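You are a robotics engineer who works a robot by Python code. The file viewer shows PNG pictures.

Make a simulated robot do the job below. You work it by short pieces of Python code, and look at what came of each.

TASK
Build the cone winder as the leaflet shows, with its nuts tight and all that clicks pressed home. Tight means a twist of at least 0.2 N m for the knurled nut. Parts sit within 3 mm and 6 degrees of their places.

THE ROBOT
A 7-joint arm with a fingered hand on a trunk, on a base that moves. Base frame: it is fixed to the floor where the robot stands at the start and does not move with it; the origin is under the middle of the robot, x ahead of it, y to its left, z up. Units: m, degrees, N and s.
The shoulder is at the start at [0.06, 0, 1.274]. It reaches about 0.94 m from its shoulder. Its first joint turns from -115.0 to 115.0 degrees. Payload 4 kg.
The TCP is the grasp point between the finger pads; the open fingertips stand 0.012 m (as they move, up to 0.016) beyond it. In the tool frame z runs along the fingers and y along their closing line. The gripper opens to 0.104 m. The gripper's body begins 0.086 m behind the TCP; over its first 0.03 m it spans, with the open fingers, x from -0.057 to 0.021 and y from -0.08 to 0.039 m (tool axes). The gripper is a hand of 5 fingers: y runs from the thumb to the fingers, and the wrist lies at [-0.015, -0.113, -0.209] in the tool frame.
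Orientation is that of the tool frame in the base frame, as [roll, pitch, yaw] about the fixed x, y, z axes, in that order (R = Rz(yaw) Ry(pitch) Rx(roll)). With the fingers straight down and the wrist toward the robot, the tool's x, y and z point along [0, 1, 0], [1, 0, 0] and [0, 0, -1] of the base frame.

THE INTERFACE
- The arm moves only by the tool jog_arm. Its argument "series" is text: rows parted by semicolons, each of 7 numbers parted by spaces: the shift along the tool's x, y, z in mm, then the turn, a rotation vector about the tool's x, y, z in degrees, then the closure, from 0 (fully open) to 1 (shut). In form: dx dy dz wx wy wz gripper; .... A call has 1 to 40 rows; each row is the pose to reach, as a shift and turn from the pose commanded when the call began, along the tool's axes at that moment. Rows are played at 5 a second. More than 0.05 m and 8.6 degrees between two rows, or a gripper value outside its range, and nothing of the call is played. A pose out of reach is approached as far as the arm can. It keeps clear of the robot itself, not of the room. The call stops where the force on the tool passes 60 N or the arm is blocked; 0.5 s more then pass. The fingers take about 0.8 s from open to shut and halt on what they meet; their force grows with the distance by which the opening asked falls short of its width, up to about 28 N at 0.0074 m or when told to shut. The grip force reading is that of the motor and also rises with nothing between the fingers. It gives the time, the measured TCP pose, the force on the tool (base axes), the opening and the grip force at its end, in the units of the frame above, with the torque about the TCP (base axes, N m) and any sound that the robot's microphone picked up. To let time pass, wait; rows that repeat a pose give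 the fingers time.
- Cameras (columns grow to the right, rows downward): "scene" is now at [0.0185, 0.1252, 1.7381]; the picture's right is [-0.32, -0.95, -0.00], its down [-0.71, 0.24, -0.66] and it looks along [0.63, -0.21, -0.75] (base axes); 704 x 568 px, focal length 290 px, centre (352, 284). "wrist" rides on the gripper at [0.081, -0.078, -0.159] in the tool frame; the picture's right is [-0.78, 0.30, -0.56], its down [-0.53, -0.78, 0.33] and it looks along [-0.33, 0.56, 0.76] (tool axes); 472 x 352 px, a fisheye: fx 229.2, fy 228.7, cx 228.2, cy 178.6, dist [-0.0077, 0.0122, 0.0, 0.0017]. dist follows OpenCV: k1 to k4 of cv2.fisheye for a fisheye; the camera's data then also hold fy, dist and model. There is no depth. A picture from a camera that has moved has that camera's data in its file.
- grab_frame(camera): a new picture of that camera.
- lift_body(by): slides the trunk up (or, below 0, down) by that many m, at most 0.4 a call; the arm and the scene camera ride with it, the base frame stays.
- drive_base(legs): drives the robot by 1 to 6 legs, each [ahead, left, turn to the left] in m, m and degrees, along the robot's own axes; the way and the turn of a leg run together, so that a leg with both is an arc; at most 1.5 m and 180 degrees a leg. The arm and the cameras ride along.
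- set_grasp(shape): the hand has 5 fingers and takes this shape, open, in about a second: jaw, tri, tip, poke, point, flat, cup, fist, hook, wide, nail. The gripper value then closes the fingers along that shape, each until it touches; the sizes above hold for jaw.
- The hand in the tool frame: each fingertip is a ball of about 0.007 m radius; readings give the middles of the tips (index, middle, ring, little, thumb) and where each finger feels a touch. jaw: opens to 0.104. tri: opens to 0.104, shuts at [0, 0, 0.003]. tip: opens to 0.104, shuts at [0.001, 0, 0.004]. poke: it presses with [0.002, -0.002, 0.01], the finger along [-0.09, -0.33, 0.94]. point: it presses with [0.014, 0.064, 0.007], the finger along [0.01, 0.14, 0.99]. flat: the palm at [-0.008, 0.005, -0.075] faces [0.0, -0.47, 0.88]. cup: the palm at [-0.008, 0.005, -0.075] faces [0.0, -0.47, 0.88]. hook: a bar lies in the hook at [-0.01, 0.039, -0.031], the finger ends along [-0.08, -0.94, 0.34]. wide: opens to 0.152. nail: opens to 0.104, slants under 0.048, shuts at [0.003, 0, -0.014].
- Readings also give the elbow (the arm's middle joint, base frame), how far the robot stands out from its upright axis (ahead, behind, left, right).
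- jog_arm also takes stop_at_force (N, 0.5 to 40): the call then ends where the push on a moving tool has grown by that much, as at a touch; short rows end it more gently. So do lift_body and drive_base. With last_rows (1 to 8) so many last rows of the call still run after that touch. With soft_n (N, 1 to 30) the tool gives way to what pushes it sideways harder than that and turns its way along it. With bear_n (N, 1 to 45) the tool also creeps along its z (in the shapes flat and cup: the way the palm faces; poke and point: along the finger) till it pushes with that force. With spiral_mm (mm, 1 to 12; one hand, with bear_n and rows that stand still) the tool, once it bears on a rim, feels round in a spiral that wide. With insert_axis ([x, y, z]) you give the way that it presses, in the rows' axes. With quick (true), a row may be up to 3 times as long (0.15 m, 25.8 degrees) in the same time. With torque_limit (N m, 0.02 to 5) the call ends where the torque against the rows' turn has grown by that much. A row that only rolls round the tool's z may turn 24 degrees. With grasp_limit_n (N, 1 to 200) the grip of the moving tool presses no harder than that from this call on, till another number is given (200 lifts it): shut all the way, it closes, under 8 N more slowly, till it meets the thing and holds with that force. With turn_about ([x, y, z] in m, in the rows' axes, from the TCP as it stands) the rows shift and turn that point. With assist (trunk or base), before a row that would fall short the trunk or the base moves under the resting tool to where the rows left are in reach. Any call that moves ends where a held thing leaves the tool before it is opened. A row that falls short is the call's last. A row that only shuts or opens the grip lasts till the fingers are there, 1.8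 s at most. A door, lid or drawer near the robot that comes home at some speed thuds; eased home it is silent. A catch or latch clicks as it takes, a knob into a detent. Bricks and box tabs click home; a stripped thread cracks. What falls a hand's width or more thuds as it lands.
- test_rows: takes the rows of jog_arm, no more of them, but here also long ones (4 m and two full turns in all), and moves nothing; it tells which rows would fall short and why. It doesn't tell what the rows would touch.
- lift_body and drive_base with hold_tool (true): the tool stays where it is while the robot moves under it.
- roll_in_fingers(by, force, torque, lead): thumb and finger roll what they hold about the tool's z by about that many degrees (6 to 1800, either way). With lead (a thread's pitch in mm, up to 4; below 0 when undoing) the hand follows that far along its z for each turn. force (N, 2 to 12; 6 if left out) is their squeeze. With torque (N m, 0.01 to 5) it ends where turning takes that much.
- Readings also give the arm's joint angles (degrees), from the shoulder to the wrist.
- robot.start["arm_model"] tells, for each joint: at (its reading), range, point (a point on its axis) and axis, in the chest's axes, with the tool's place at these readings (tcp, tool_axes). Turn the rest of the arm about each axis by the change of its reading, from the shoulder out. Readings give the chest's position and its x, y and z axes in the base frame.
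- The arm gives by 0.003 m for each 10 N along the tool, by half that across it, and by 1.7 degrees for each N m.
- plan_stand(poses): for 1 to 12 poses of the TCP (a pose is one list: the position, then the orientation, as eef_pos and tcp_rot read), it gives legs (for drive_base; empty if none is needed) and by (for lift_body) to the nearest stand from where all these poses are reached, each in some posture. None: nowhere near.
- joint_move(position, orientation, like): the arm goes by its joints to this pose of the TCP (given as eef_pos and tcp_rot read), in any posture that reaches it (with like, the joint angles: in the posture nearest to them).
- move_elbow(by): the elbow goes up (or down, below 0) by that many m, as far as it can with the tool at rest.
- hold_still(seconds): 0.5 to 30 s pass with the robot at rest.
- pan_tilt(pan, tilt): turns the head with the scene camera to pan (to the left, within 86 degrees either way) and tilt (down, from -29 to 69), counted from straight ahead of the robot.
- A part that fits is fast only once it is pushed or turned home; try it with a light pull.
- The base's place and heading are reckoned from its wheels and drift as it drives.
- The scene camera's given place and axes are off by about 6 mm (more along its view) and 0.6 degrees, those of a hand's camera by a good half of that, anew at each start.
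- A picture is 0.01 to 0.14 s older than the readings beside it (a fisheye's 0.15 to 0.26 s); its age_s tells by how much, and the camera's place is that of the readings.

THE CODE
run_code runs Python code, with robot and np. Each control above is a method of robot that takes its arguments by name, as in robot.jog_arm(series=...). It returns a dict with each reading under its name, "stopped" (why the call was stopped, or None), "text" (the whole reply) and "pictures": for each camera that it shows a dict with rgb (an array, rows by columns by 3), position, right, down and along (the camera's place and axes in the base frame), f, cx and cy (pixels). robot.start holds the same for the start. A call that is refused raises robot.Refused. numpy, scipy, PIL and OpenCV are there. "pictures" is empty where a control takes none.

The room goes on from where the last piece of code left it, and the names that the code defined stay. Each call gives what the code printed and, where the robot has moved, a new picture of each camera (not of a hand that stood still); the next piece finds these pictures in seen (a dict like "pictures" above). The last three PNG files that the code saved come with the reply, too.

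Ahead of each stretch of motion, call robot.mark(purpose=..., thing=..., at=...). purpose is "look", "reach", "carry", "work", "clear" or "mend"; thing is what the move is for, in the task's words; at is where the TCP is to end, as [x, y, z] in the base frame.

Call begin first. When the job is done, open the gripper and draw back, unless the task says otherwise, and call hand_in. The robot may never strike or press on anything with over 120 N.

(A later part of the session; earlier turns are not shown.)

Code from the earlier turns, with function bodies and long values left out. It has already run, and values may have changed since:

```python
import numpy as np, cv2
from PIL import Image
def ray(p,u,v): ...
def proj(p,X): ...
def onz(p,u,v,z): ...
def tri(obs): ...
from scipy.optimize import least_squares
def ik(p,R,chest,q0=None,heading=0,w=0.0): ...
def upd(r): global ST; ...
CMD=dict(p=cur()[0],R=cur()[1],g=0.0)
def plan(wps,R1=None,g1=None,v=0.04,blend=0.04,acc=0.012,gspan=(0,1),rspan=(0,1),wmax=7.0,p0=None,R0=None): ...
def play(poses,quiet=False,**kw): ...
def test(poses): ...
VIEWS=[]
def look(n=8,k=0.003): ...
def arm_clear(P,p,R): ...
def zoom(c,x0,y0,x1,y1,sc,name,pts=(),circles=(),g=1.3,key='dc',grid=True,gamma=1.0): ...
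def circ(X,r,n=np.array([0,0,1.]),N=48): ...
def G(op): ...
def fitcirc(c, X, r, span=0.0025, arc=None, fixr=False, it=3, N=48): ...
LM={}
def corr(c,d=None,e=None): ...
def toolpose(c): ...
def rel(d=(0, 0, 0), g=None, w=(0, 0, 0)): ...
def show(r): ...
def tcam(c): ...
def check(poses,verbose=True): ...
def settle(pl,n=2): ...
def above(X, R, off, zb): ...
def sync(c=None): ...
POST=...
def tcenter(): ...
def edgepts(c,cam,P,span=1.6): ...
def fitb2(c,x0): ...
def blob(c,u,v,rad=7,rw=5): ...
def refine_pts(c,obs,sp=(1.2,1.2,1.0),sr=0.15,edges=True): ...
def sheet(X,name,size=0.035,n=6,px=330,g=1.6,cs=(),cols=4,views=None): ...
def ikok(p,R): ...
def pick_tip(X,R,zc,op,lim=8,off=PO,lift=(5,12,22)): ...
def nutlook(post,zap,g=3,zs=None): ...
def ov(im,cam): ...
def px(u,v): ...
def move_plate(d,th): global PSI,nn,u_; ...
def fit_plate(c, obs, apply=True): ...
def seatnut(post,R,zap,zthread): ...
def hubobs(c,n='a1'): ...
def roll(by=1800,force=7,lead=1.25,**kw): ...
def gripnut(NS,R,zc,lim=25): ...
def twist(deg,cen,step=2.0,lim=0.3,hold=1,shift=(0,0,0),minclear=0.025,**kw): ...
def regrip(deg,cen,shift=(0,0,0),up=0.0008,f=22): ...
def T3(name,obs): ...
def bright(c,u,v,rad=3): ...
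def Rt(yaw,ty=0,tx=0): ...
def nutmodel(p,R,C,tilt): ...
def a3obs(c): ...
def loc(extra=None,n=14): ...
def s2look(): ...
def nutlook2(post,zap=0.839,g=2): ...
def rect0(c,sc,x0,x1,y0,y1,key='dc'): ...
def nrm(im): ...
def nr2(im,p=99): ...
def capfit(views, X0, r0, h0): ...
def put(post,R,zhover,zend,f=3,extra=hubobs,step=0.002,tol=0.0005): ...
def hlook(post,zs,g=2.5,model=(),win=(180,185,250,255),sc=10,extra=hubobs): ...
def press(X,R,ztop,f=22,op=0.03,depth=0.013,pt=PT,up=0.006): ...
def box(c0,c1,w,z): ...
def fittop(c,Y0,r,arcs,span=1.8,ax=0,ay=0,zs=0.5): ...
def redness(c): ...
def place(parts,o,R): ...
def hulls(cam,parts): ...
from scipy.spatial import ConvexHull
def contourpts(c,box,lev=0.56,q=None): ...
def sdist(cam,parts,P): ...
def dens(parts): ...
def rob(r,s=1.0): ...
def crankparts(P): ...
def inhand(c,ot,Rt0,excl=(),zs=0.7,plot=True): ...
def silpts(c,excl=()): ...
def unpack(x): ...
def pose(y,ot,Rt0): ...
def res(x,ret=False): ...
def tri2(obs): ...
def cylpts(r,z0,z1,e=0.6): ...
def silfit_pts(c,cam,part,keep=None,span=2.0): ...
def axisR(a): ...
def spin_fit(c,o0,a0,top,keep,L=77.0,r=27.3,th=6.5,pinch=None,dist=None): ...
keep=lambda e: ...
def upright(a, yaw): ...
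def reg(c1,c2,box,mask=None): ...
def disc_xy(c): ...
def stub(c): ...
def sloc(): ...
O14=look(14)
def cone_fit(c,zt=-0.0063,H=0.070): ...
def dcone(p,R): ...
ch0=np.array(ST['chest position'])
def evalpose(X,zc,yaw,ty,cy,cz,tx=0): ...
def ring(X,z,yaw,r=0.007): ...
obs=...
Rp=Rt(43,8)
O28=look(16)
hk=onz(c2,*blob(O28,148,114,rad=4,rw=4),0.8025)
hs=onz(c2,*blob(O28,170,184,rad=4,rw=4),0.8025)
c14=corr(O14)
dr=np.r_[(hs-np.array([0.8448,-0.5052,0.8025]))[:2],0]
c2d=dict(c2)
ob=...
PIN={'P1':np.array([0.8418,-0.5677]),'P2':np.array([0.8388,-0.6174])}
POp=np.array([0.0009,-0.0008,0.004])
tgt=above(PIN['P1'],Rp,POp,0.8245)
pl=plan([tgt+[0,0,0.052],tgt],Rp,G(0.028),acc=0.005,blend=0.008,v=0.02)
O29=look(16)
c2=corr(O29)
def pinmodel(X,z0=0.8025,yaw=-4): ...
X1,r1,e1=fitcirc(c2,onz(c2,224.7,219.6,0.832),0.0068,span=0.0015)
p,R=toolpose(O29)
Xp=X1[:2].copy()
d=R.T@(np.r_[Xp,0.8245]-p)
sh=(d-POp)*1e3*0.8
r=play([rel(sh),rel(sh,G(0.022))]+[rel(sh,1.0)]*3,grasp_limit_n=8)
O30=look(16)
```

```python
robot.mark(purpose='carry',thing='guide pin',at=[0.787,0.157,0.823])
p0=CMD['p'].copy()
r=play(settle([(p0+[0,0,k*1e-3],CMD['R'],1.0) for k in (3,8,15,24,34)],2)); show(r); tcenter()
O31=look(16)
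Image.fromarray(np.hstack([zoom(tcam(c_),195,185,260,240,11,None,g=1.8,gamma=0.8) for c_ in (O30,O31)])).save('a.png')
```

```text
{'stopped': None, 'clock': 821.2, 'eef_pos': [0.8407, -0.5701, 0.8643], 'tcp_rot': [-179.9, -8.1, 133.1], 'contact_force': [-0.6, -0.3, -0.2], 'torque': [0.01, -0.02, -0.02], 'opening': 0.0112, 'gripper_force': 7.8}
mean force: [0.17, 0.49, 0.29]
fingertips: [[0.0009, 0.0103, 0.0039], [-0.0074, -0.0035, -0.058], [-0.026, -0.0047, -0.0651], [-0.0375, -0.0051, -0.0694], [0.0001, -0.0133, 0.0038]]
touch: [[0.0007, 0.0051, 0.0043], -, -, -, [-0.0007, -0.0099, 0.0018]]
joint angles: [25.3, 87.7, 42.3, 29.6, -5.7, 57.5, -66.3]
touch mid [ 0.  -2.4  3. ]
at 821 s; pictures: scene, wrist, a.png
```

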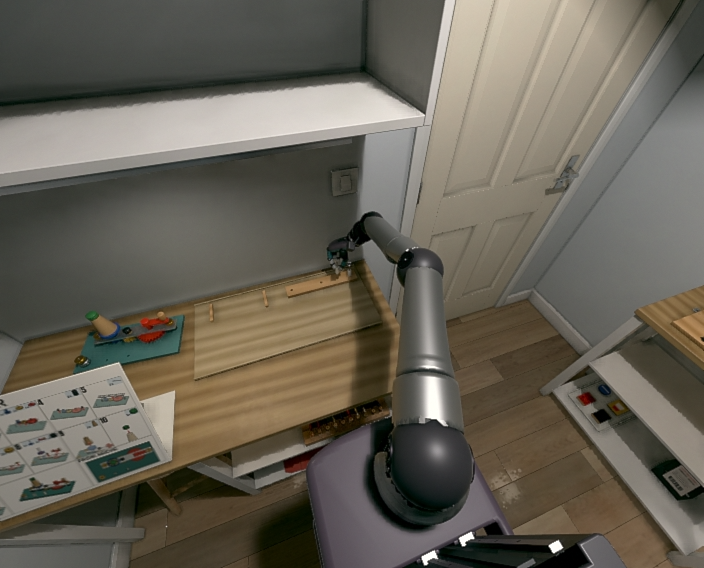

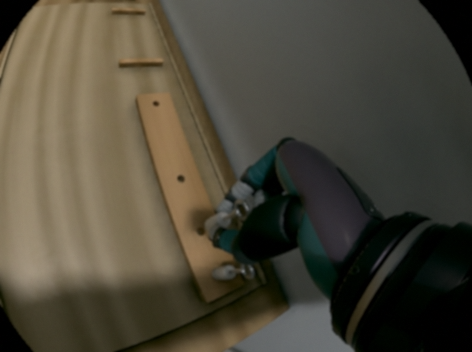

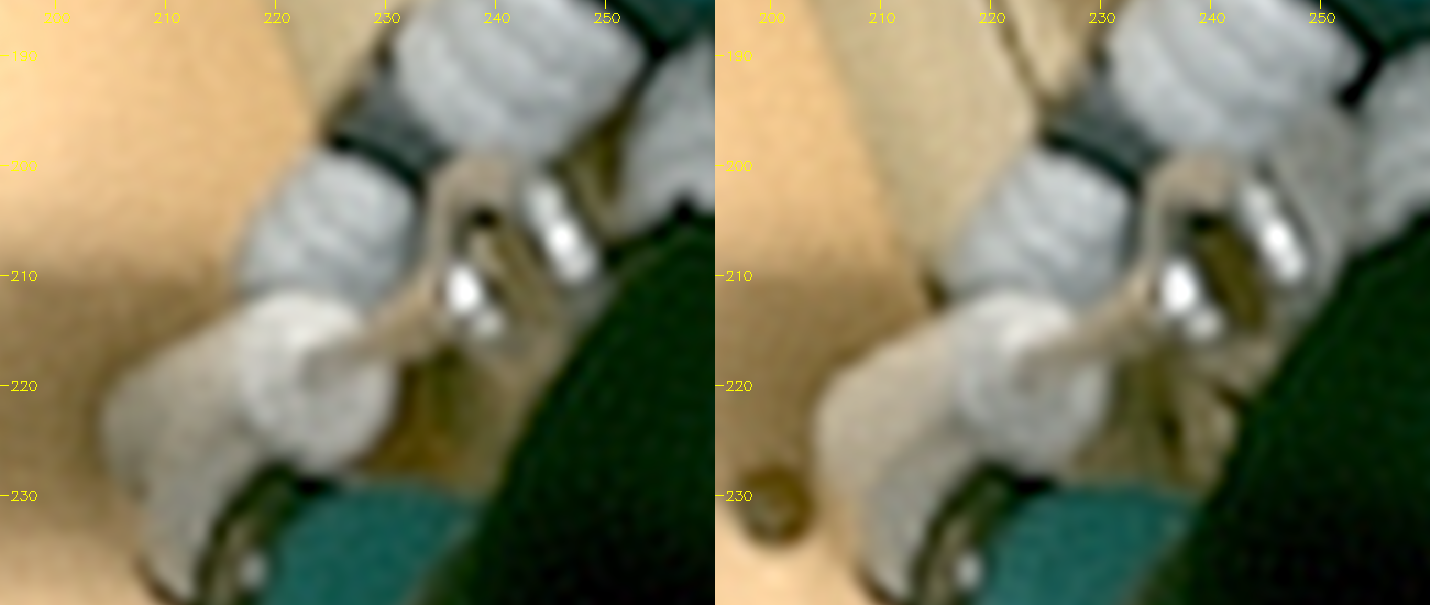

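```python
Image.fromarray(np.hstack([zoom(tcam(c_),228,192,258,224,16,None,g=2.2,gamma=0.8) for c_ in (O29,O30,O31)])).save('a.png')
def pinframe(x):
    a=np.array([x[3],x[4],-1.]); a/=np.linalg.norm(a); e=np.array([np.sin(np.radians(x[5])),np.cos(np.radians(x[5])),0]); e-=a*(a@e); e/=np.linalg.norm(e); return x[:3]*1e-3,a,e
PH,PE,PR,RR0=29.5,33.0,6.8,6.6
def pinparts(x):
    o,a,e=pinframe(x); R=axisR(a); t=np.linspace(0,2*np.pi,90,endpoint=False)[:,None]
    return o+cylpts(PR,-PH,0,0.4)@R.T*1e-3, circ(o,PR*1e-3,a,90), o+a*PE*1e-3+RR0*1e-3*(np.cos(t)*e+np.sin(t)*a)
p29,R29=toolpose(O29); o29=R29.T@(np.r_[Xp,0.832]-p29); a29=R29[2]; e29=R29.T@np.array([np.cos(np.radians(86)),np.sin(np.radians(86)),0])
x29=np.r_[o29*1e3,a29[:2]/-a29[2],np.degrees(np.arctan2(e29[0],e29[1]))]; print(x29)
def pinshow(c,x,win=(195,185,260,240),sc=11):
    cam=tcam(c); b,t,r_=pinparts(x); o,a,e=pinframe(x); return zoom(cam,*win,sc,None,g=2.0,gamma=0.8,circles=hulls(cam,[b])+[t,r_,np.array([o,o+a*(PE-RR0)*1e-3])])
Image.fromarray(pinshow(O29,x29)).save('b.png')
```

```text
[-0.0063 -2.8823 -3.5983  0.1422  0.0021 42.6671]
at 821 s; pictures: a.png, b.png
```

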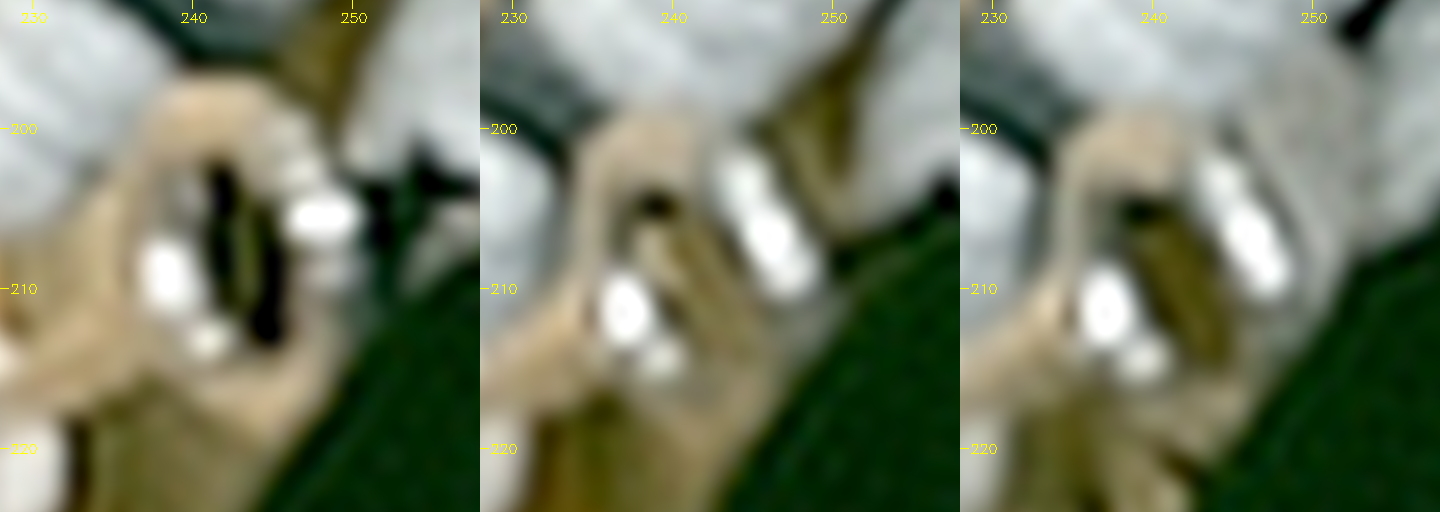

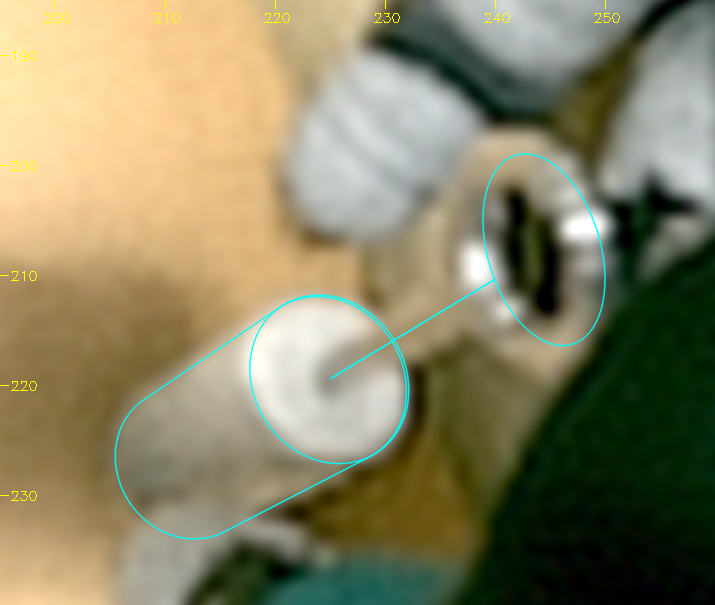

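```python
def curved(cam,C,P):
    uv=proj(cam,C); d=P[:,None]-uv[None]; j=np.linalg.norm(d,axis=2).argmin(1); t=uv[(j+1)%len(uv)]-uv[j-1]; t/=np.linalg.norm(t,axis=1)[:,None]; d=d[np.arange(len(P)),j]; return d[:,0]*t[:,1]-d[:,1]*t[:,0]
def pinfit(c,x0,ringpts,body,top,zs=0.7,pinch=None,geo=False):
    global PE,RR0
    cam=tcam(c); ringpts,body,top=[np.array(a,float) for a in (ringpts,body,top)]
    def f(y):
        global PE,RR0
        x=y[:6]
        if geo: PE,RR0=y[6:8]
        b,t,r_=pinparts(x); out=[curved(cam,r_,ringpts)/0.5,sdist(cam,[b],body)/0.35,curved(cam,t,top)/0.35,[(x[2]-x0[2])/zs]]
        if geo: out.append((x[3:5]-x0[3:5])/0.01)
        if pinch is not None:
            o,a,e=pinframe(x); d=np.array(pinch)-o*1e3; d-=a*(d@a); out.append(d[:2]/0.8)
        return np.concatenate(out)
    o=least_squares(f,np.r_[x0,PE,RR0] if geo else x0,x_scale=np.r_[1,1,1,0.02,0.02,2,1,1][:8 if geo else 6]); f(o.x); print('pin',o.x.round(3),'sd',np.sqrt(np.diag(np.linalg.inv(o.jac.T@o.jac))).round(3),'rms %.2f'%o.fun.std()); return o.x[:6]
xa=pinfit(O29,x29,[(241.5,199.3),(246,200.5),(248.2,205.5),(248.3,209),(247.5,214),(244,216.5),(241,213.2),(238.5,209),(238,203)],
  [(205.4,226),(206.5,222.7),(210,219.7),(214,216.8),(206.3,229.5),(224,228.6)],[(224,212),(229,213.8),(232,219),(231,224),(226,227),(217.3,218)],geo=True)
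xb=pinfit(O31,xa,[(238.5,201.8),(244.3,203),(246.2,207),(247.5,210),(247,214),(243.5,218),(239.3,214.3),(237.2,211.5),(235.7,205)],
  [(204,224),(205,220.5),(208,217.5),(212,215),(216,213),(204.6,227.5)],[(223,211.4),(228,213.2),(230.7,218),(230.3,223),(226,227.2),(216.8,218)],pinch=(0.3,-1.9,3))
Image.fromarray(np.hstack([pinshow(O29,xa),pinshow(O31,xb)])).save('a.png')
o_,a_,e_=pinframe(xb); print('bottom',(o_-a_*PH*1e-3)*1e3,'axis',a_)
```

```text
pin [ 0.229 -2.831 -3.561  0.148  0.002 38.531 32.292  6.566] sd [0.344 0.362 0.658 0.006 0.008 2.983 0.591 0.176] rms 0.56
pin [ 1.613 -3.019 -3.566  0.12  -0.062 47.104] sd [0.31  0.331 0.61  0.005 0.006 3.08 ] rms 1.18
bottom [-1.887  -1.211  25.6701] axis [ 0.1187 -0.0613 -0.991 ]
at 821 s; pictures: a.png
```

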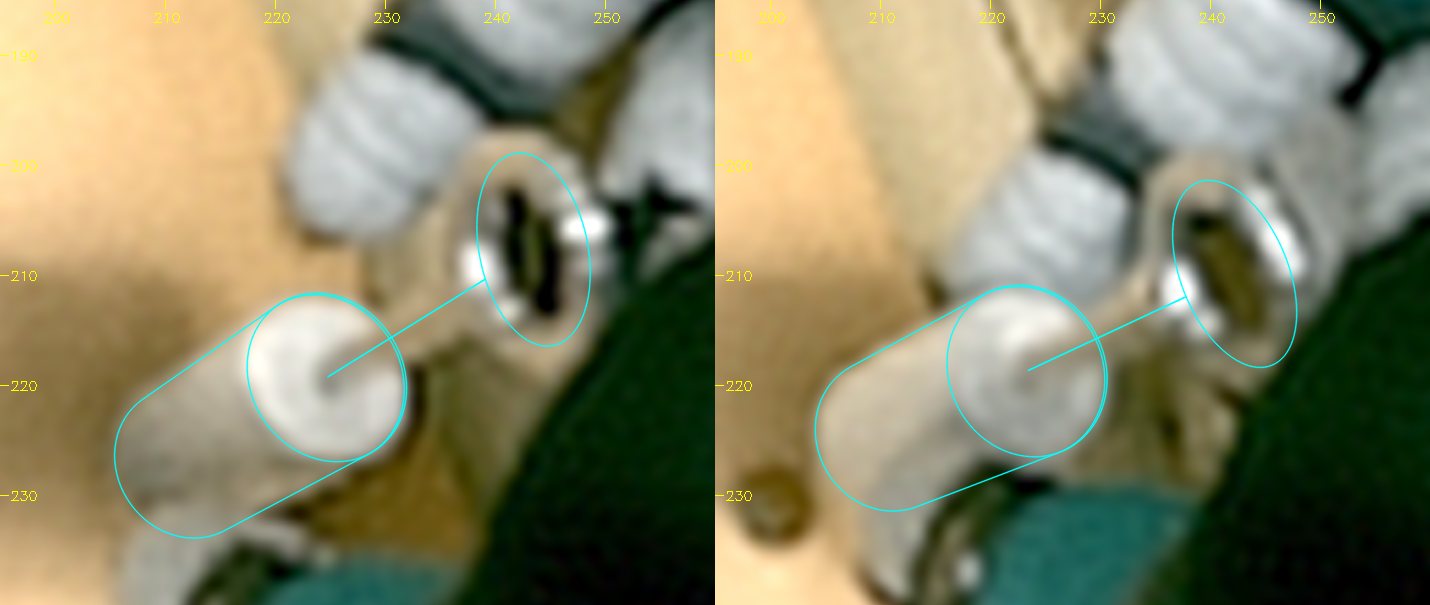

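```python
def pinR(x,az,ang=None):
    x=np.array(x,float)
    if ang is not None: x[5]=ang
    o,a,e=pinframe(x); E=np.array([np.cos(np.radians(az)),np.sin(np.radians(az)),0]); Z=np.array([0,0,1.])
    return np.stack([E,np.cross(Z,E),Z],1)@np.stack([e,np.cross(a,e),a],1).T
def evalR(p,R,cy,cz=1.172):
    ch=np.array([ch0[0]+0.052*(cy-ch0[1]),cy,cz]); yaw=np.degrees(np.arctan2(R[1,1],R[0,1]))
    az=np.degrees(np.arctan2(p[1]-cy,p[0]-0.17)); q0=np.radians([-az,70,0,55,0,20,az-yaw]); q,e,P=ik(p,R,ch,q0,-3); return round(e,4),round(arm_clear(P,p,R),3),round(dcone(p,R),3),np.degrees(q).round()
OFF=o_-a_*PH*1e-3; OFF[:2]+=[-0.0003,0.0002]
Rh=pinR(xb,82,49); print(Rh.round(3))
for cy in (-0.2,-0.24,-0.27,-0.29): print(cy,evalR(above(LM['h2'],Rh,OFF,0.792),Rh,cy))
for cy in (-0.24,-0.27,-0.29):
    for yaw in (-92,-84): print(cy,yaw,evalpose(PIN['P2'],0.8245,yaw,8,cy,1.172)[::3])
print(LM, POST)
```

```text
[[-0.54   0.833 -0.116]
 [ 0.833  0.549  0.066]
 [ 0.119 -0.061 -0.991]]
-0.2 (np.float64(0.0), np.float64(0.038), np.float64(0.004), array([-24.,  78.,  13.,  50.,   2.,  20., -13.]))
-0.24 (np.float64(0.0), np.float64(0.031), np.float64(0.004), array([-28.,  82.,  10.,  42.,   1.,  24.,  -8.]))
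-0.27 (np.float64(0.0001), np.float64(0.024), np.float64(0.004), array([-32.,  85.,   8.,  34.,   1.,  28.,  -5.]))
-0.29 (np.float64(0.0), np.float64(0.018), np.float64(0.004), array([-34.,  89.,   7.,  27.,   1.,  31.,  -3.]))
-0.24 -92 (np.float64(5.3331201895902735e-05), array([ 15.,  94., -29.,  17.,  -7.,  54.,  86.]))
-0.24 -84 (np.float64(3.424521681094767e-05), array([ 14.,  90., -28.,  27.,  -6.,  44.,  78.]))
-0.27 -92 (np.float64(9.341603382730093e-06), array([ 11.,  91., -30.,  25.,  -7.,  51.,  89.]))
-0.27 -84 (np.float64(1.420525565722692e-05), array([ 10.,  88., -29.,  33.,  -6.,  42.,  81.]))
-0.29 -92 (np.float64(4.807209484617676e-06), array([  8.,  89., -30.,  29.,  -7.,  50.,  91.]))
-0.29 -84 (np.float64(1.126322633842235e-05), array([  7.,  86., -30.,  36.,  -6.,  41.,  83.]))
{'bh3': array([ 0.6914, -0.3703,  0.792 ]), 'bh4': array([ 0.6881, -0.4367,  0.7922]), 'bh5': array([ 0.6847, -0.498 ,  0.7947]), 'conefoot': array([ 0.7573, -0.5258,  0.7876]), 'n1': array([ 0.8056, -0.3877,  0.8001]), 'n2': array([ 0.7675, -0.4725,  0.8005]), 'n3': array([ 0.6442, -0.3464,  0.7999]), 'sp1': array([ 0.7421, -0.4119,  0.8108]), 'sp1foot': array([ 0.7417, -0.4119,  0.7876]), 'sp2': array([ 0.6384, -0.3876,  0.8095]), 'ww2': array([ 0.6359, -0.4477,  0.7949]), 'ww3': array([ 0.6564, -0.5337,  0.7988]), 'a1foot': array([0.8646, 0.1881, 0.7969]), 'a3foot': array([0.849 , 0.081 , 0.7964]), 'a3top': array([0.8486, 0.0806, 0.8328]), 'cBL': array([0.9334, 0.2863, 0.7963]), 'cBR': array([ 0.8912, -0.0102,  0.7964]), 'cFL': array([0.7852, 0.307 , 0.7967]), 'h1': array([0.7959, 0.2178, 0.7961]), 'h2': array([0.7868, 0.1563, 0.7962]), 's1top': array([0.8703, 0.2273, 0.8375]), 'red': array([ 0.8082, -0.1889,  0.8301]), 's3top': array([0.8091, 0.2776, 0.8226]), 'sw1': array([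 0.7922, -0.0662,  0.7968]), 'sw2': array([ 0.7457, -0.078 ,  0.7963]), 'ww1': array([ 0.807 , -0.3034,  0.7963]), 'a1top': array([0.8643, 0.1873, 0.8326]), 'a2top': array([0.8596, 0.1465, 0.8316]), 's2top': array([0.8414, 0.0193, 0.8355]), 'a2foot': array([0.8593, 0.1468, 0.7967]), 's1foot': array([0.8701, 0.2281, 0.7967]), 's2foot': array([0.841 , 0.0198, 0.7965]), 's3foot': array([0.8089, 0.2774, 0.7965]), 'blue': array([ 0.6917, -0.1372,  0.8295]), 'yel': array([ 0.7171, -0.6004,  0.8119]), 'bh1': array([ 0.6952, -0.288 ,  0.7932]), 'bh2': array([ 0.6932, -0.3277,  0.7934])} {'a1': array([0.8643, 0.1877]), 'a2': array([0.8581, 0.1464]), 'a3': array([0.8486, 0.0811]), 's1': array([0.8703, 0.2278]), 's2': array([0.84  , 0.0197]), 's3': array([0.808 , 0.2774])}
at 821 s; pictures: none, as the robot has not moved
```

```python
cam=tcam(O31)
def onx(u,v,x):
    o,d=ray(cam,u,v); return ((o+d*(x-o[0])/d[0])*1e3).round(1)
g=[]
for y in np.arange(-0.02,0.061,0.01): g.append(np.array([[-0.009,y,z] for z in np.linspace(-0.1,0.01,12)]+[[-0.009,y,z] for z in np.linspace(0.01,-0.1,12)]))
for z in np.arange(-0.1,0.011,0.01): g.append(np.array([[-0.009,y,z] for y in np.linspace(-0.02,0.06,9)]+[[-0.009,y,z] for y in np.linspace(0.06,-0.02,9)]))
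Image.fromarray(np.hstack([zoom(cam,205,130,315,240,6.5,None,g=2.6,gamma=0.6,circles=q,pts=[np.array([-0.009,0,0]),np.array([-0.009,0.03,-0.04])]) for q in ((),g)])).save('a.png')
print(onx(224,205,0.001),onx(241,190,0.004),onx(250,180,0.005),onx(262,163,0.007),onx(283,148,0.01),'mid',onx(258,197,-0.008))
```

```text
[ 1.  14.2  6.2] [  4.   19.3 -21.5] [  5.   24.6 -32.6] [  7.   34.7 -46.2] [ 10.   33.1 -72.8] mid [ -8.   16.4 -30.8]
at 821 s; pictures: a.png
```

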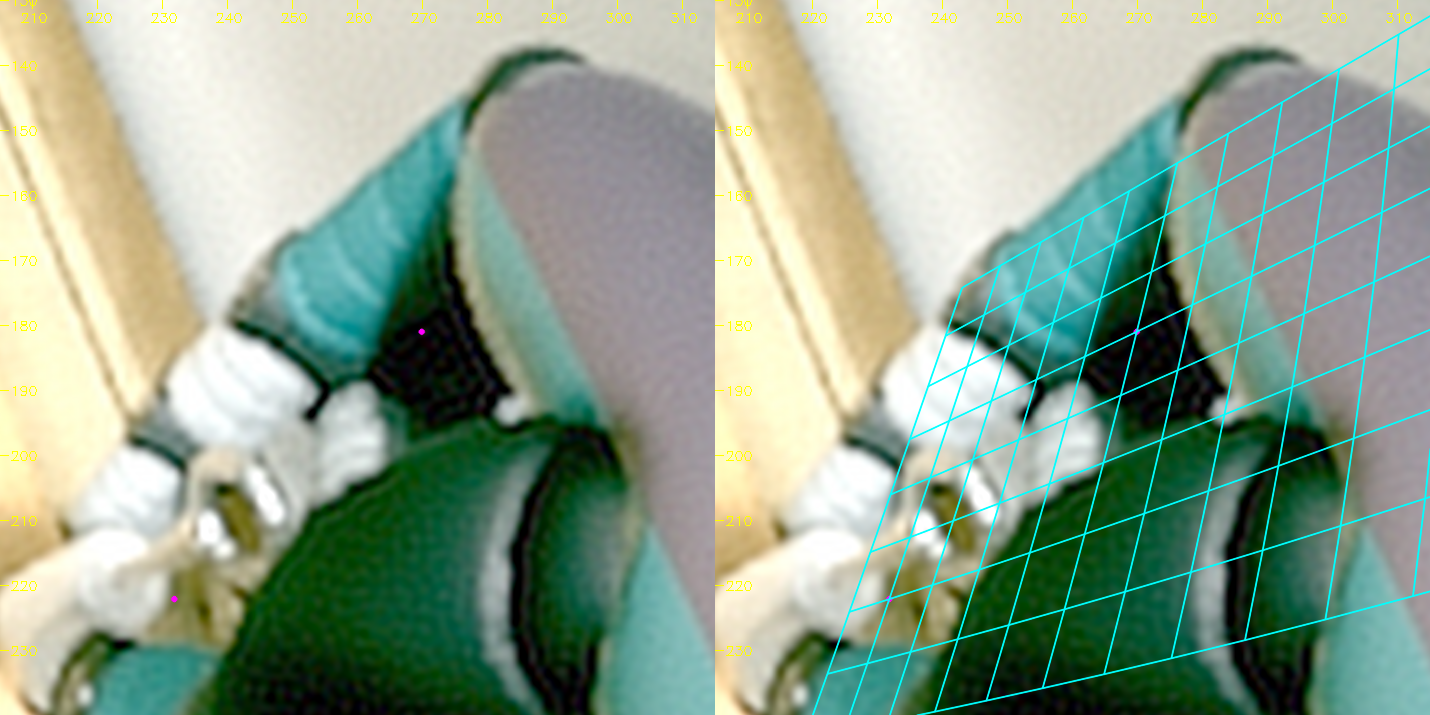

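```python
r=upd(robot.drive_base(legs=[[0,0.228,0]])); print(r['stopped'],r['robot x, y, heading'],r['eef_pos'],r.get('touch')); sync()
tgt=above(LM['h2'],Rh,OFF,0.7965+0.020); print(tgt)
pl=plan([[0.80,-0.15,0.915],[0.775,0.11,0.915],[tgt[0]-0.003,tgt[1],0.885],tgt],Rh,None,v=0.045,blend=0.04,acc=0.01,rspan=(0.05,0.7)); d,e=check(pl); print('cone',min(dcone(p,R) for p,R,g in pl)); print(test(pl))
print(np.array([p for p,_,_ in pl]).round(3))
```

```text
None [0.1053, -0.2426, -3.1] [0.8529, -0.3486, 0.8638] [[0.0013, 0.0046, 0.0044], None, None, None, [0.0009, -0.0091, 0.0026]]
[0.7895 0.157  0.8421]
rows 17 leaflet clear 0.046 ik err 0.0000 q [-27.  80.  13.  42.  -4.  26.  -5.]
cone 0.01235741270627487
every row is in reach
fingertips at the last pose, as now bent (base frame): [[0.797, 0.163, 0.837], [0.799, 0.145, 0.898], [0.808, 0.13, 0.903], [0.814, 0.119, 0.907], [0.777, 0.15, 0.84]]
[[ 0.851 -0.34   0.866]
 [ 0.846 -0.322  0.871]
 [ 0.839 -0.296  0.877]
 [ 0.83  -0.261  0.886]
 [ 0.819 -0.221  0.897]
 [ 0.809 -0.182  0.907]
 [ 0.8   -0.141  0.913]
 [ 0.795 -0.099  0.915]
 [ 0.791 -0.058  0.915]
 [ 0.787 -0.016  0.915]
 [ 0.783  0.026  0.915]
 [ 0.779  0.068  0.915]
 [ 0.778  0.11   0.91 ]
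 [ 0.783  0.142  0.893]
 [ 0.787  0.156  0.87 ]
 [ 0.789  0.157  0.851]
 [ 0.789  0.157  0.842]]
at 823 s; pictures: scene, wrist
```

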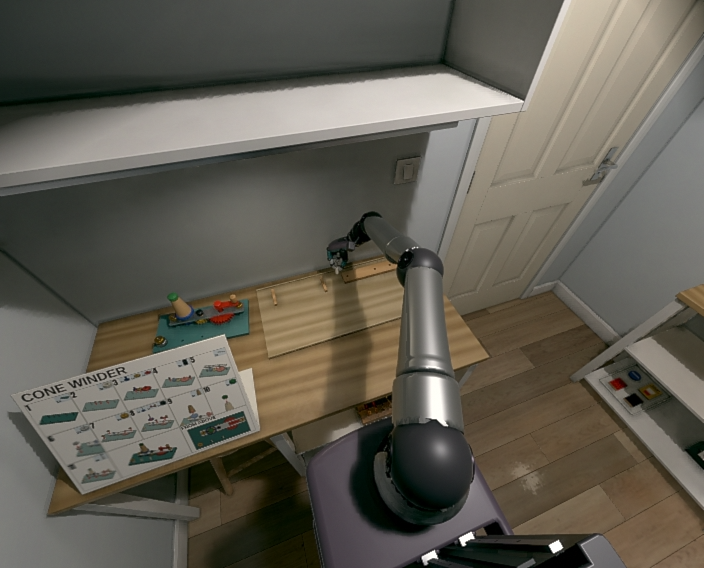

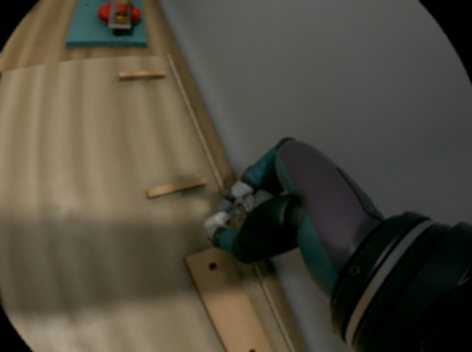

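```python
c=look(10); c2=corr(c); hk2=onz(c2,*blob(c,213,266,rad=4,rw=4),0.8025); print(hk2)
assert np.hypot(hk2[0]-0.8498,hk2[1]+0.390)<0.005
r=play(settle(pl,2)); show(r); tcenter()
O32=look(16); c2=corr(O32); print(onz(c2,*blob(O32,*proj(c2,LM['h1']),rad=6),0.7962),LM['h1'],proj(c2,LM['h2']))
zoom(c2,100,110,300,300,5,'a.png',g=2.0,gamma=0.7,circles=[circ(LM['h1'],0.003),circ(LM['h2'],0.003),circ(np.r_[POST['s3'],0.826],0.0135),circ(np.r_[POST['s1'],0.84],0.0135),circ(np.r_[POST['a1'],0.8545],0.0275)])
```

```text
[ 0.848  -0.3873  0.8025]
{'stopped': None, 'clock': 828.1, 'eef_pos': [0.7888, 0.1566, 0.8423], 'tcp_rot': [-176.6, -6.8, 122.9], 'contact_force': [-0.8, -0.4, 0.3], 'torque': [-0.03, -0.03, 0.03], 'opening': 0.0105, 'gripper_force': 7.8}
mean force: [0.21, 0.04, 0.18]
fingertips: [[0.0009, 0.0103, 0.0039], [-0.0074, -0.0035, -0.058], [-0.0254, -0.0033, -0.0652], [-0.0375, -0.0051, -0.0694], [0.0009, -0.0134, 0.0028]]
touch: [[0.0018, 0.0051, 0.0037], -, -, -, [0.0008, -0.0076, 0.0018]]
joint angles: [-27.6, 79.1, 12.9, 43.4, -3.6, 25.0, -5.2]
touch mid [ 1.3 -1.2  2.8]
[0.793  0.2181 0.7962] [0.7959 0.2178 0.7961] [203.6124 227.4962]
at 828 s; pictures: scene, wrist, a.png
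```

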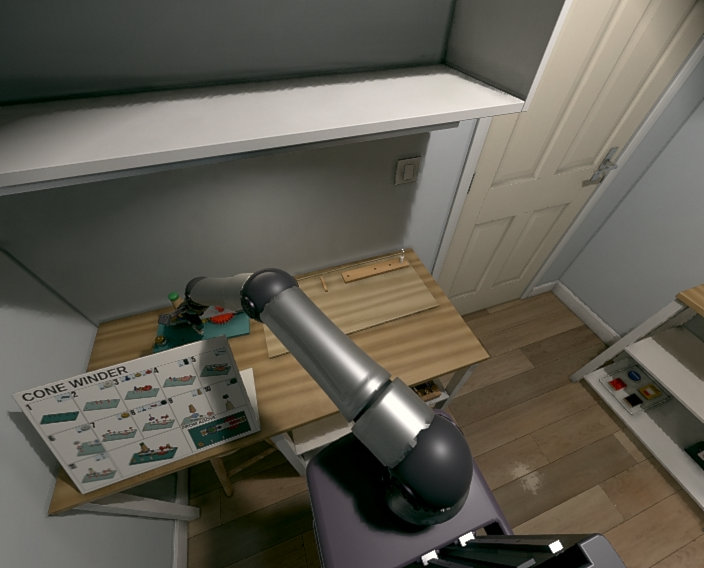

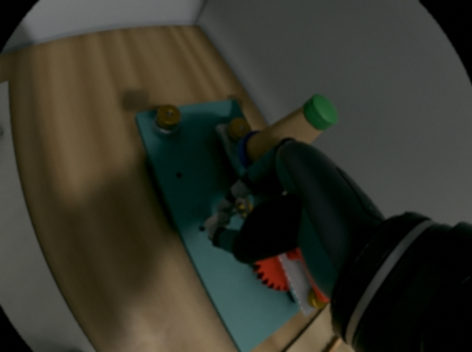

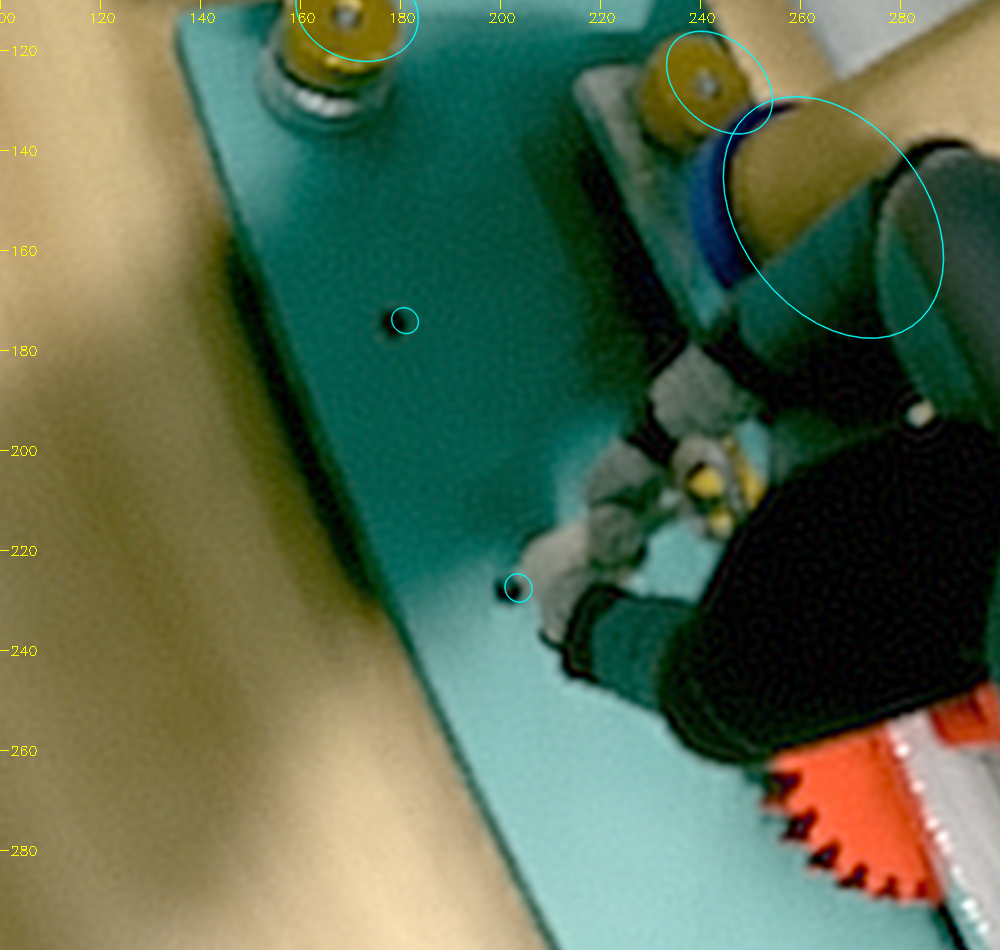

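```python
def ploc(c,names=('h1','h2'),uv=None,sp=(3,3,1.0)):
    ob=[]
    for n in names:
        u,v=proj(corr(c,None,c.get('e',PE0)),LM[n]) if not(uv and n in uv) else uv[n]; ob.append((LM[n],*blob(c,u,v,rad=2,rw=3.5),0.25))
    print([np.round(o[1:3],1) for o in ob]); cc=refine_pts(c,ob,sp=sp); CMD['p'],CMD['R']=c['tp'][0].copy(),c['tp'][1].copy(); return cc
PE0=np.array([2.7,0,0,0,0,0])
cc=ploc(O32)
print('err',((CMD['p']+CMD['R']@OFF-LM['h2'])*1e3).round(1),(CMD['R']@a_).round(3))
Image.fromarray(np.hstack([zoom(cc,195,190,260,240,11,None,g=2.5,gamma=0.7,circles=[circ(LM['h2'],0.0025)]),pinshow(O32,xb,(195,190,260,240))])).save('a.png')
```

```text
[array([178.6, 174.7]), array([201.5, 228.2])]
refine_pts 40 [ 2.71  0.47  1.39 -0.25  0.18 -0.03] [array([ 0.3, -0.1]), array([ 0. , -0.1])] tcp shift [ 2.1 -0.3  1.1]
err [ 2.2 -0.8 20.5] [-0.002  0.004  1.   ]
at 828 s; pictures: a.png
```

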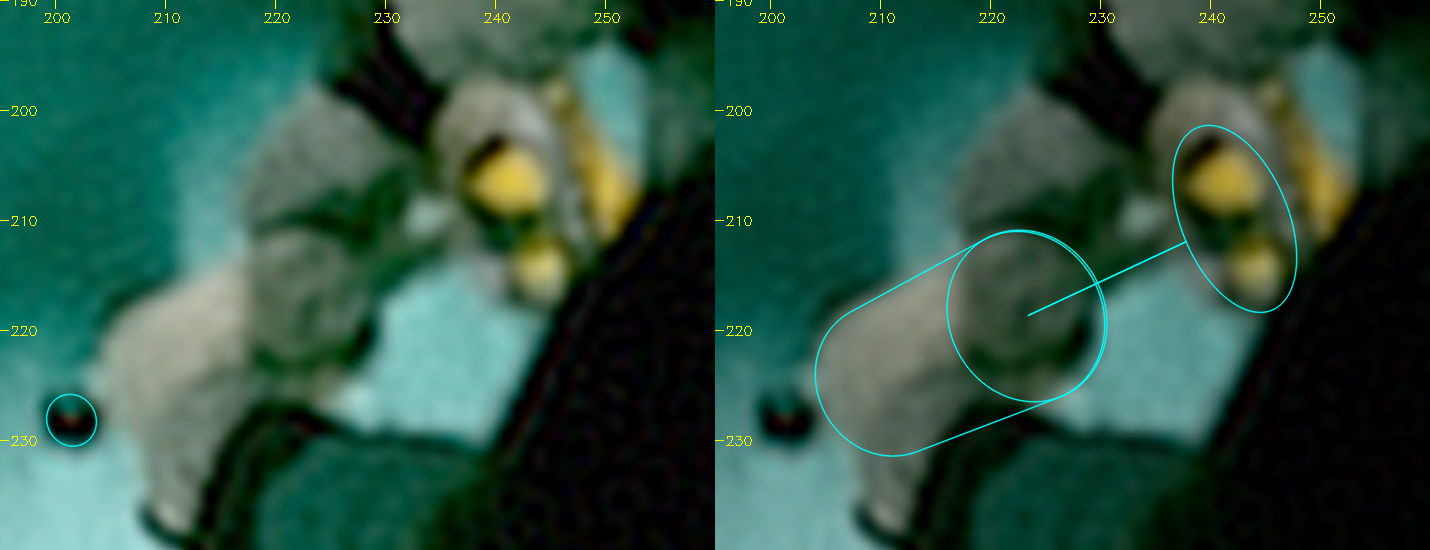

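```python
def bodyedge(c,x,keepf):
    cam=tcam(c); b,t,r_=pinparts(x); uv=proj(cam,b); P=b[ConvexHull(uv).vertices]; P=np.vstack([P[i]+(P[(i+1)%len(P)]-P[i])*np.linspace(0,1,max(1,int(np.linalg.norm(P[(i+1)%len(P)]-P[i])/0.0015)),endpoint=False)[:,None] for i in range(len(P))])
    q=dict(c); q['dc']=np.repeat(c['dc'][...,:1],3,2); e,n=edgepts(q,cam,P,1.8); return e[keepf(e)][::2]
kb=lambda e:(e[:,0]<216)&(e[:,1]<227.5)&((e[:,1]<221)|(e[:,0]<207))
E=bodyedge(O32,xb,kb); print(E.round(1).tolist())
xc=pinfit(O32,xb,[(239,199.5),(243.3,200.5),(246,205),(247.5,210),(239.5,213.8),(237,210.5),(235.5,204)],E,[(223,210.5),(217,216),(229.8,219),(225.5,225.3)],pinch=(0.8,-1.5,3))
Image.fromarray(np.hstack([pinshow(O32,xc,(195,190,260,240)),pinshow(O31,xb,(195,190,260,240))])).save('a.png')
o_,a_,e_=pinframe(xc); OFF=o_-a_*PH*1e-3; print(OFF*1e3,CMD['R']@a_,np.degrees(np.arctan2(*(CMD['R']@e_)[1::-1])),'tip err',((CMD['p']+CMD['R']@(OFF-a_*0.008)-LM['h2'])*1e3).round(1))
```

```text
[[206.4, 218.2], [207.5, 217.6], [208.7, 217.0], [210.0, 216.6], [211.1, 215.9], [212.5, 215.4], [213.8, 214.8], [214.9, 213.7], [215.7, 212.0], [203.3, 226.4], [202.9, 225.0], [202.8, 223.6], [204.1, 222.4], [204.5, 221.3], [205.0, 220.2], [205.6, 219.2]]
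pin [ 2.004 -2.44  -2.935  0.121 -0.027 47.846] sd [0.301 0.335 0.613 0.005 0.006 3.633] rms 1.15
[-1.5367 -1.6468 26.3411] [0.0265 0.0239 0.9994] 80.86062473912048 tip err [ 1.  -0.7 12. ]
at 828 s; pictures: a.png
```

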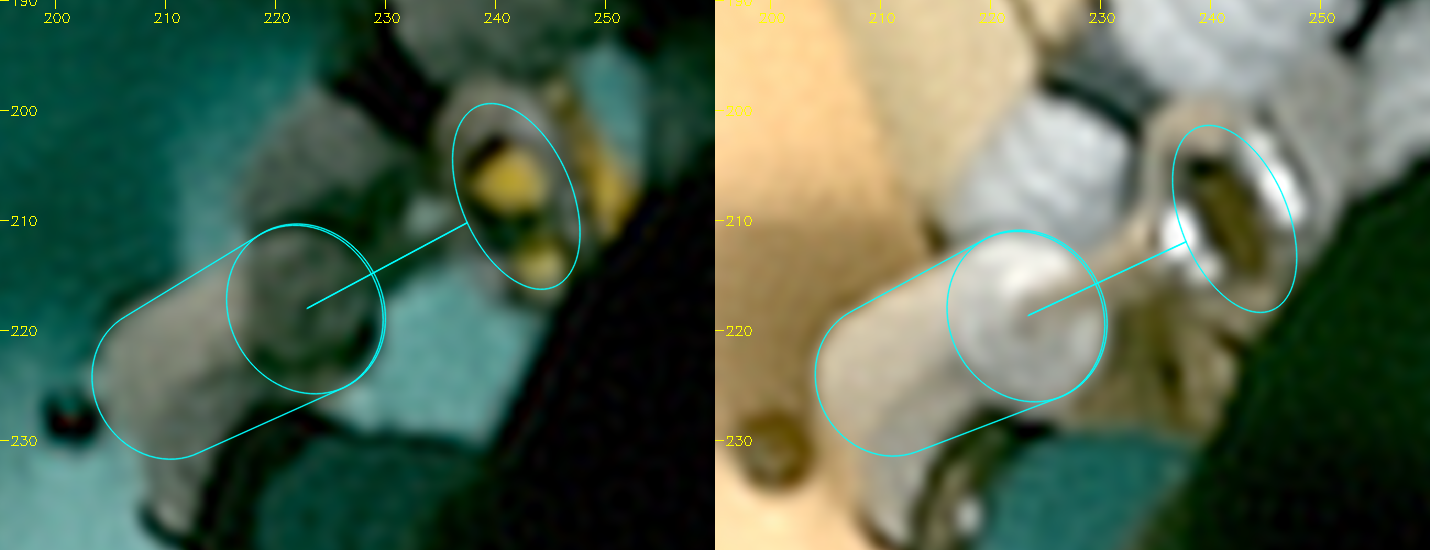

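```python
Rh=pinR(xc,82,49); OFF=np.array([-1.8,-1.5,26.3])*1e-3; H2=LM['h2'][:2]
p1=above(H2,Rh,OFF,0.7962+0.012); print(evalR(above(H2,Rh,OFF,0.792),Rh,-0.2426))
r=play(settle([((CMD['p']+p1)/2,Rh,1.0),(p1,Rh,1.0)],2),quiet=True); print(r['contact_force'])
O33=look(16); O33['e']=O32['e']; cc=ploc(O33,('h1',),sp=(3,3,0.8)); err=CMD['p']+CMD['R']@OFF-LM['h2']; print('err',(err*1e3).round(1),(CMD['R']@a_).round(3))
Image.fromarray(np.hstack([zoom(cc,195,190,260,240,11,None,g=2.5,gamma=0.7,circles=[circ(LM['h2'],0.0025)]),pinshow(O33,xc,(195,190,260,240))])).save('a.png')
```

```text
(np.float64(0.0), np.float64(0.029), np.float64(0.005), array([-28.,  81.,  11.,  44.,   1.,  20.,  -9.]))
[0.0, 0.2, 0.5]
[array([180.9, 172.6])]
refine_pts 23 [ 3.2  -2.14  0.3   0.07  0.04 -0.02] [array([0.2, 0.2])] tcp shift [ 3.1 -2.   0.2]
err [ 1.3 -0.1 10.6] [ 0.    -0.004  1.   ]
at 829 s; pictures: scene, wrist, a.png
```

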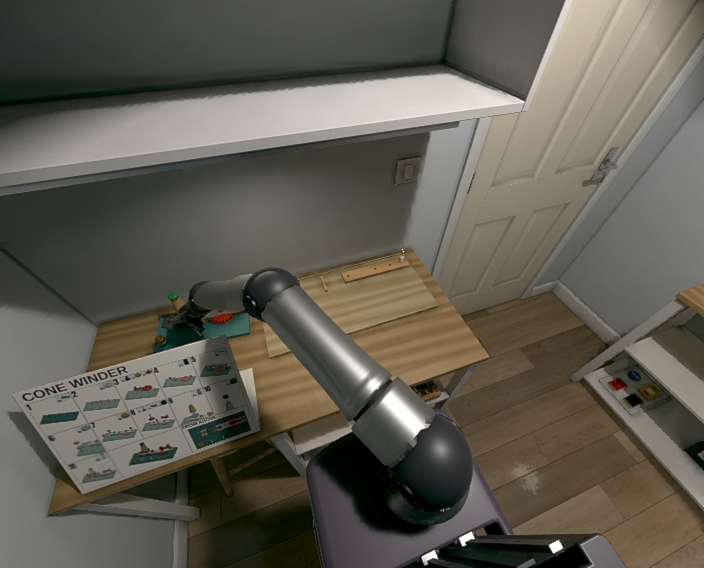

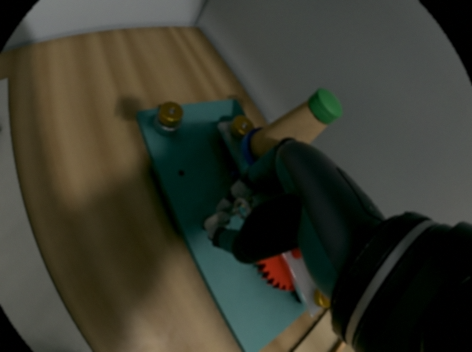

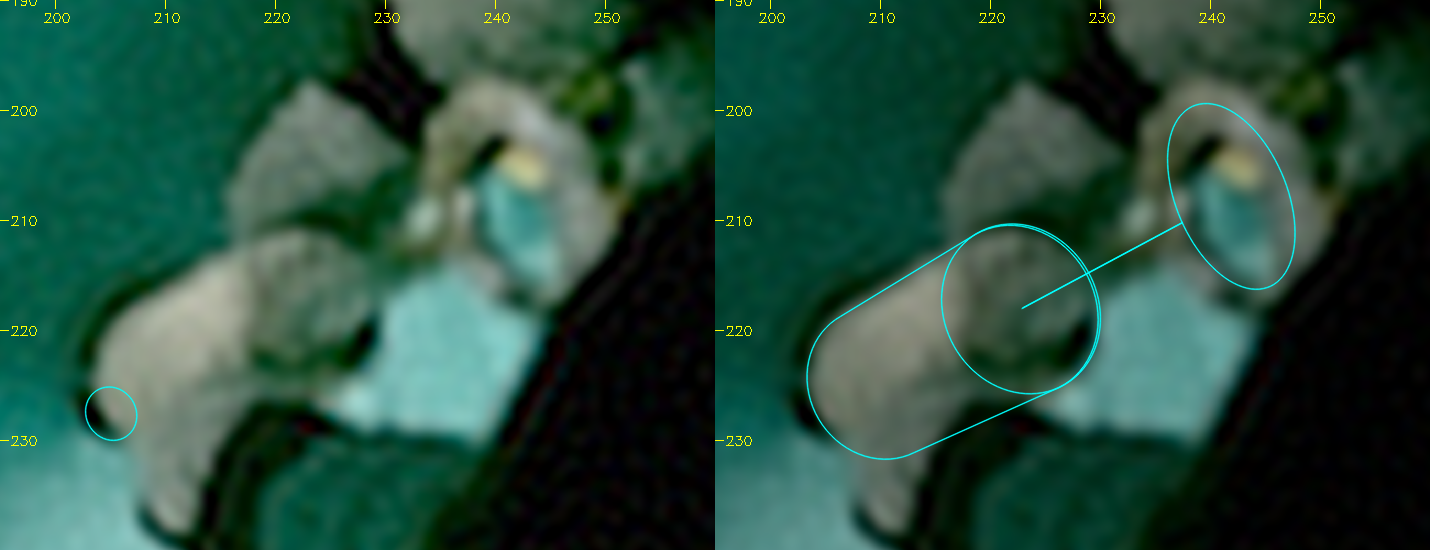

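```python
p0=CMD['p'].copy(); R0=CMD['R'].copy(); d=np.array([-0.0014,0.0,0])
r=play([(p0+d,R0,1.0)]*2+settle([(p0+d-[0,0,0.001*k],R0,1.0) for k in range(1,10)],1),stop_at_force=2.5); show(r)
O34=look(16); O34['e']=O33['e']; cc=ploc(O34,('h1',),sp=(3,3,0.8)); err=CMD['p']+CMD['R']@OFF-LM['h2']; print('err',(err*1e3).round(1),(CMD['R']@a_).round(3))
Image.fromarray(np.hstack([zoom(cc,195,190,260,240,11,None,g=2.5,gamma=0.7,circles=[circ(LM['h2'],0.0025)]),pinshow(O34,xc,(195,190,260,240))])).save('a.png')
```

```text
{'stopped': "stopped in row 8: the force on the tool changed by as much as was asked; the commanded pose now lies on the row's line, as far along as the tool got", 'clock': 830.9, 'eef_pos': [0.7852, 0.1571, 0.832], 'tcp_rot': [-178.5, -7.0, 123.2], 'contact_force': [-0.6, 0.6, 1.9], 'torque': [0.03, 0.03, 0.02], 'opening': 0.007, 'gripper_force': 8.1}
fingertips: [[0.0012, 0.0069, 0.0046], [-0.0074, -0.0035, -0.058], [-0.0254, -0.0033, -0.0652], [-0.0375, -0.0051, -0.0694], [0.0002, -0.0096, 0.0019]]
touch: [[0.001, 0.005, 0.0034], -, -, -, [0.0009, -0.0087, 0.0023]]
joint angles: [-27.1, 79.2, 13.6, 46.0, -3.5, 20.6, -6.0]
stopped in row 8: the force on the tool changed by as much as was asked; the commanded pose now lies on the row's line, as far along as the tool got
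[array([181.9, 172.2])]
refine_pts 38 [ 3.65  0.97  0.69 -0.28  0.25 -0.01] [array([ 1.3, -0.3])] tcp shift [2.9 0.1 0.3]
err [-1.   0.2 10.3] [0.002 0.003 1.   ]
at 831 s; pictures: scene, wrist, a.png
```

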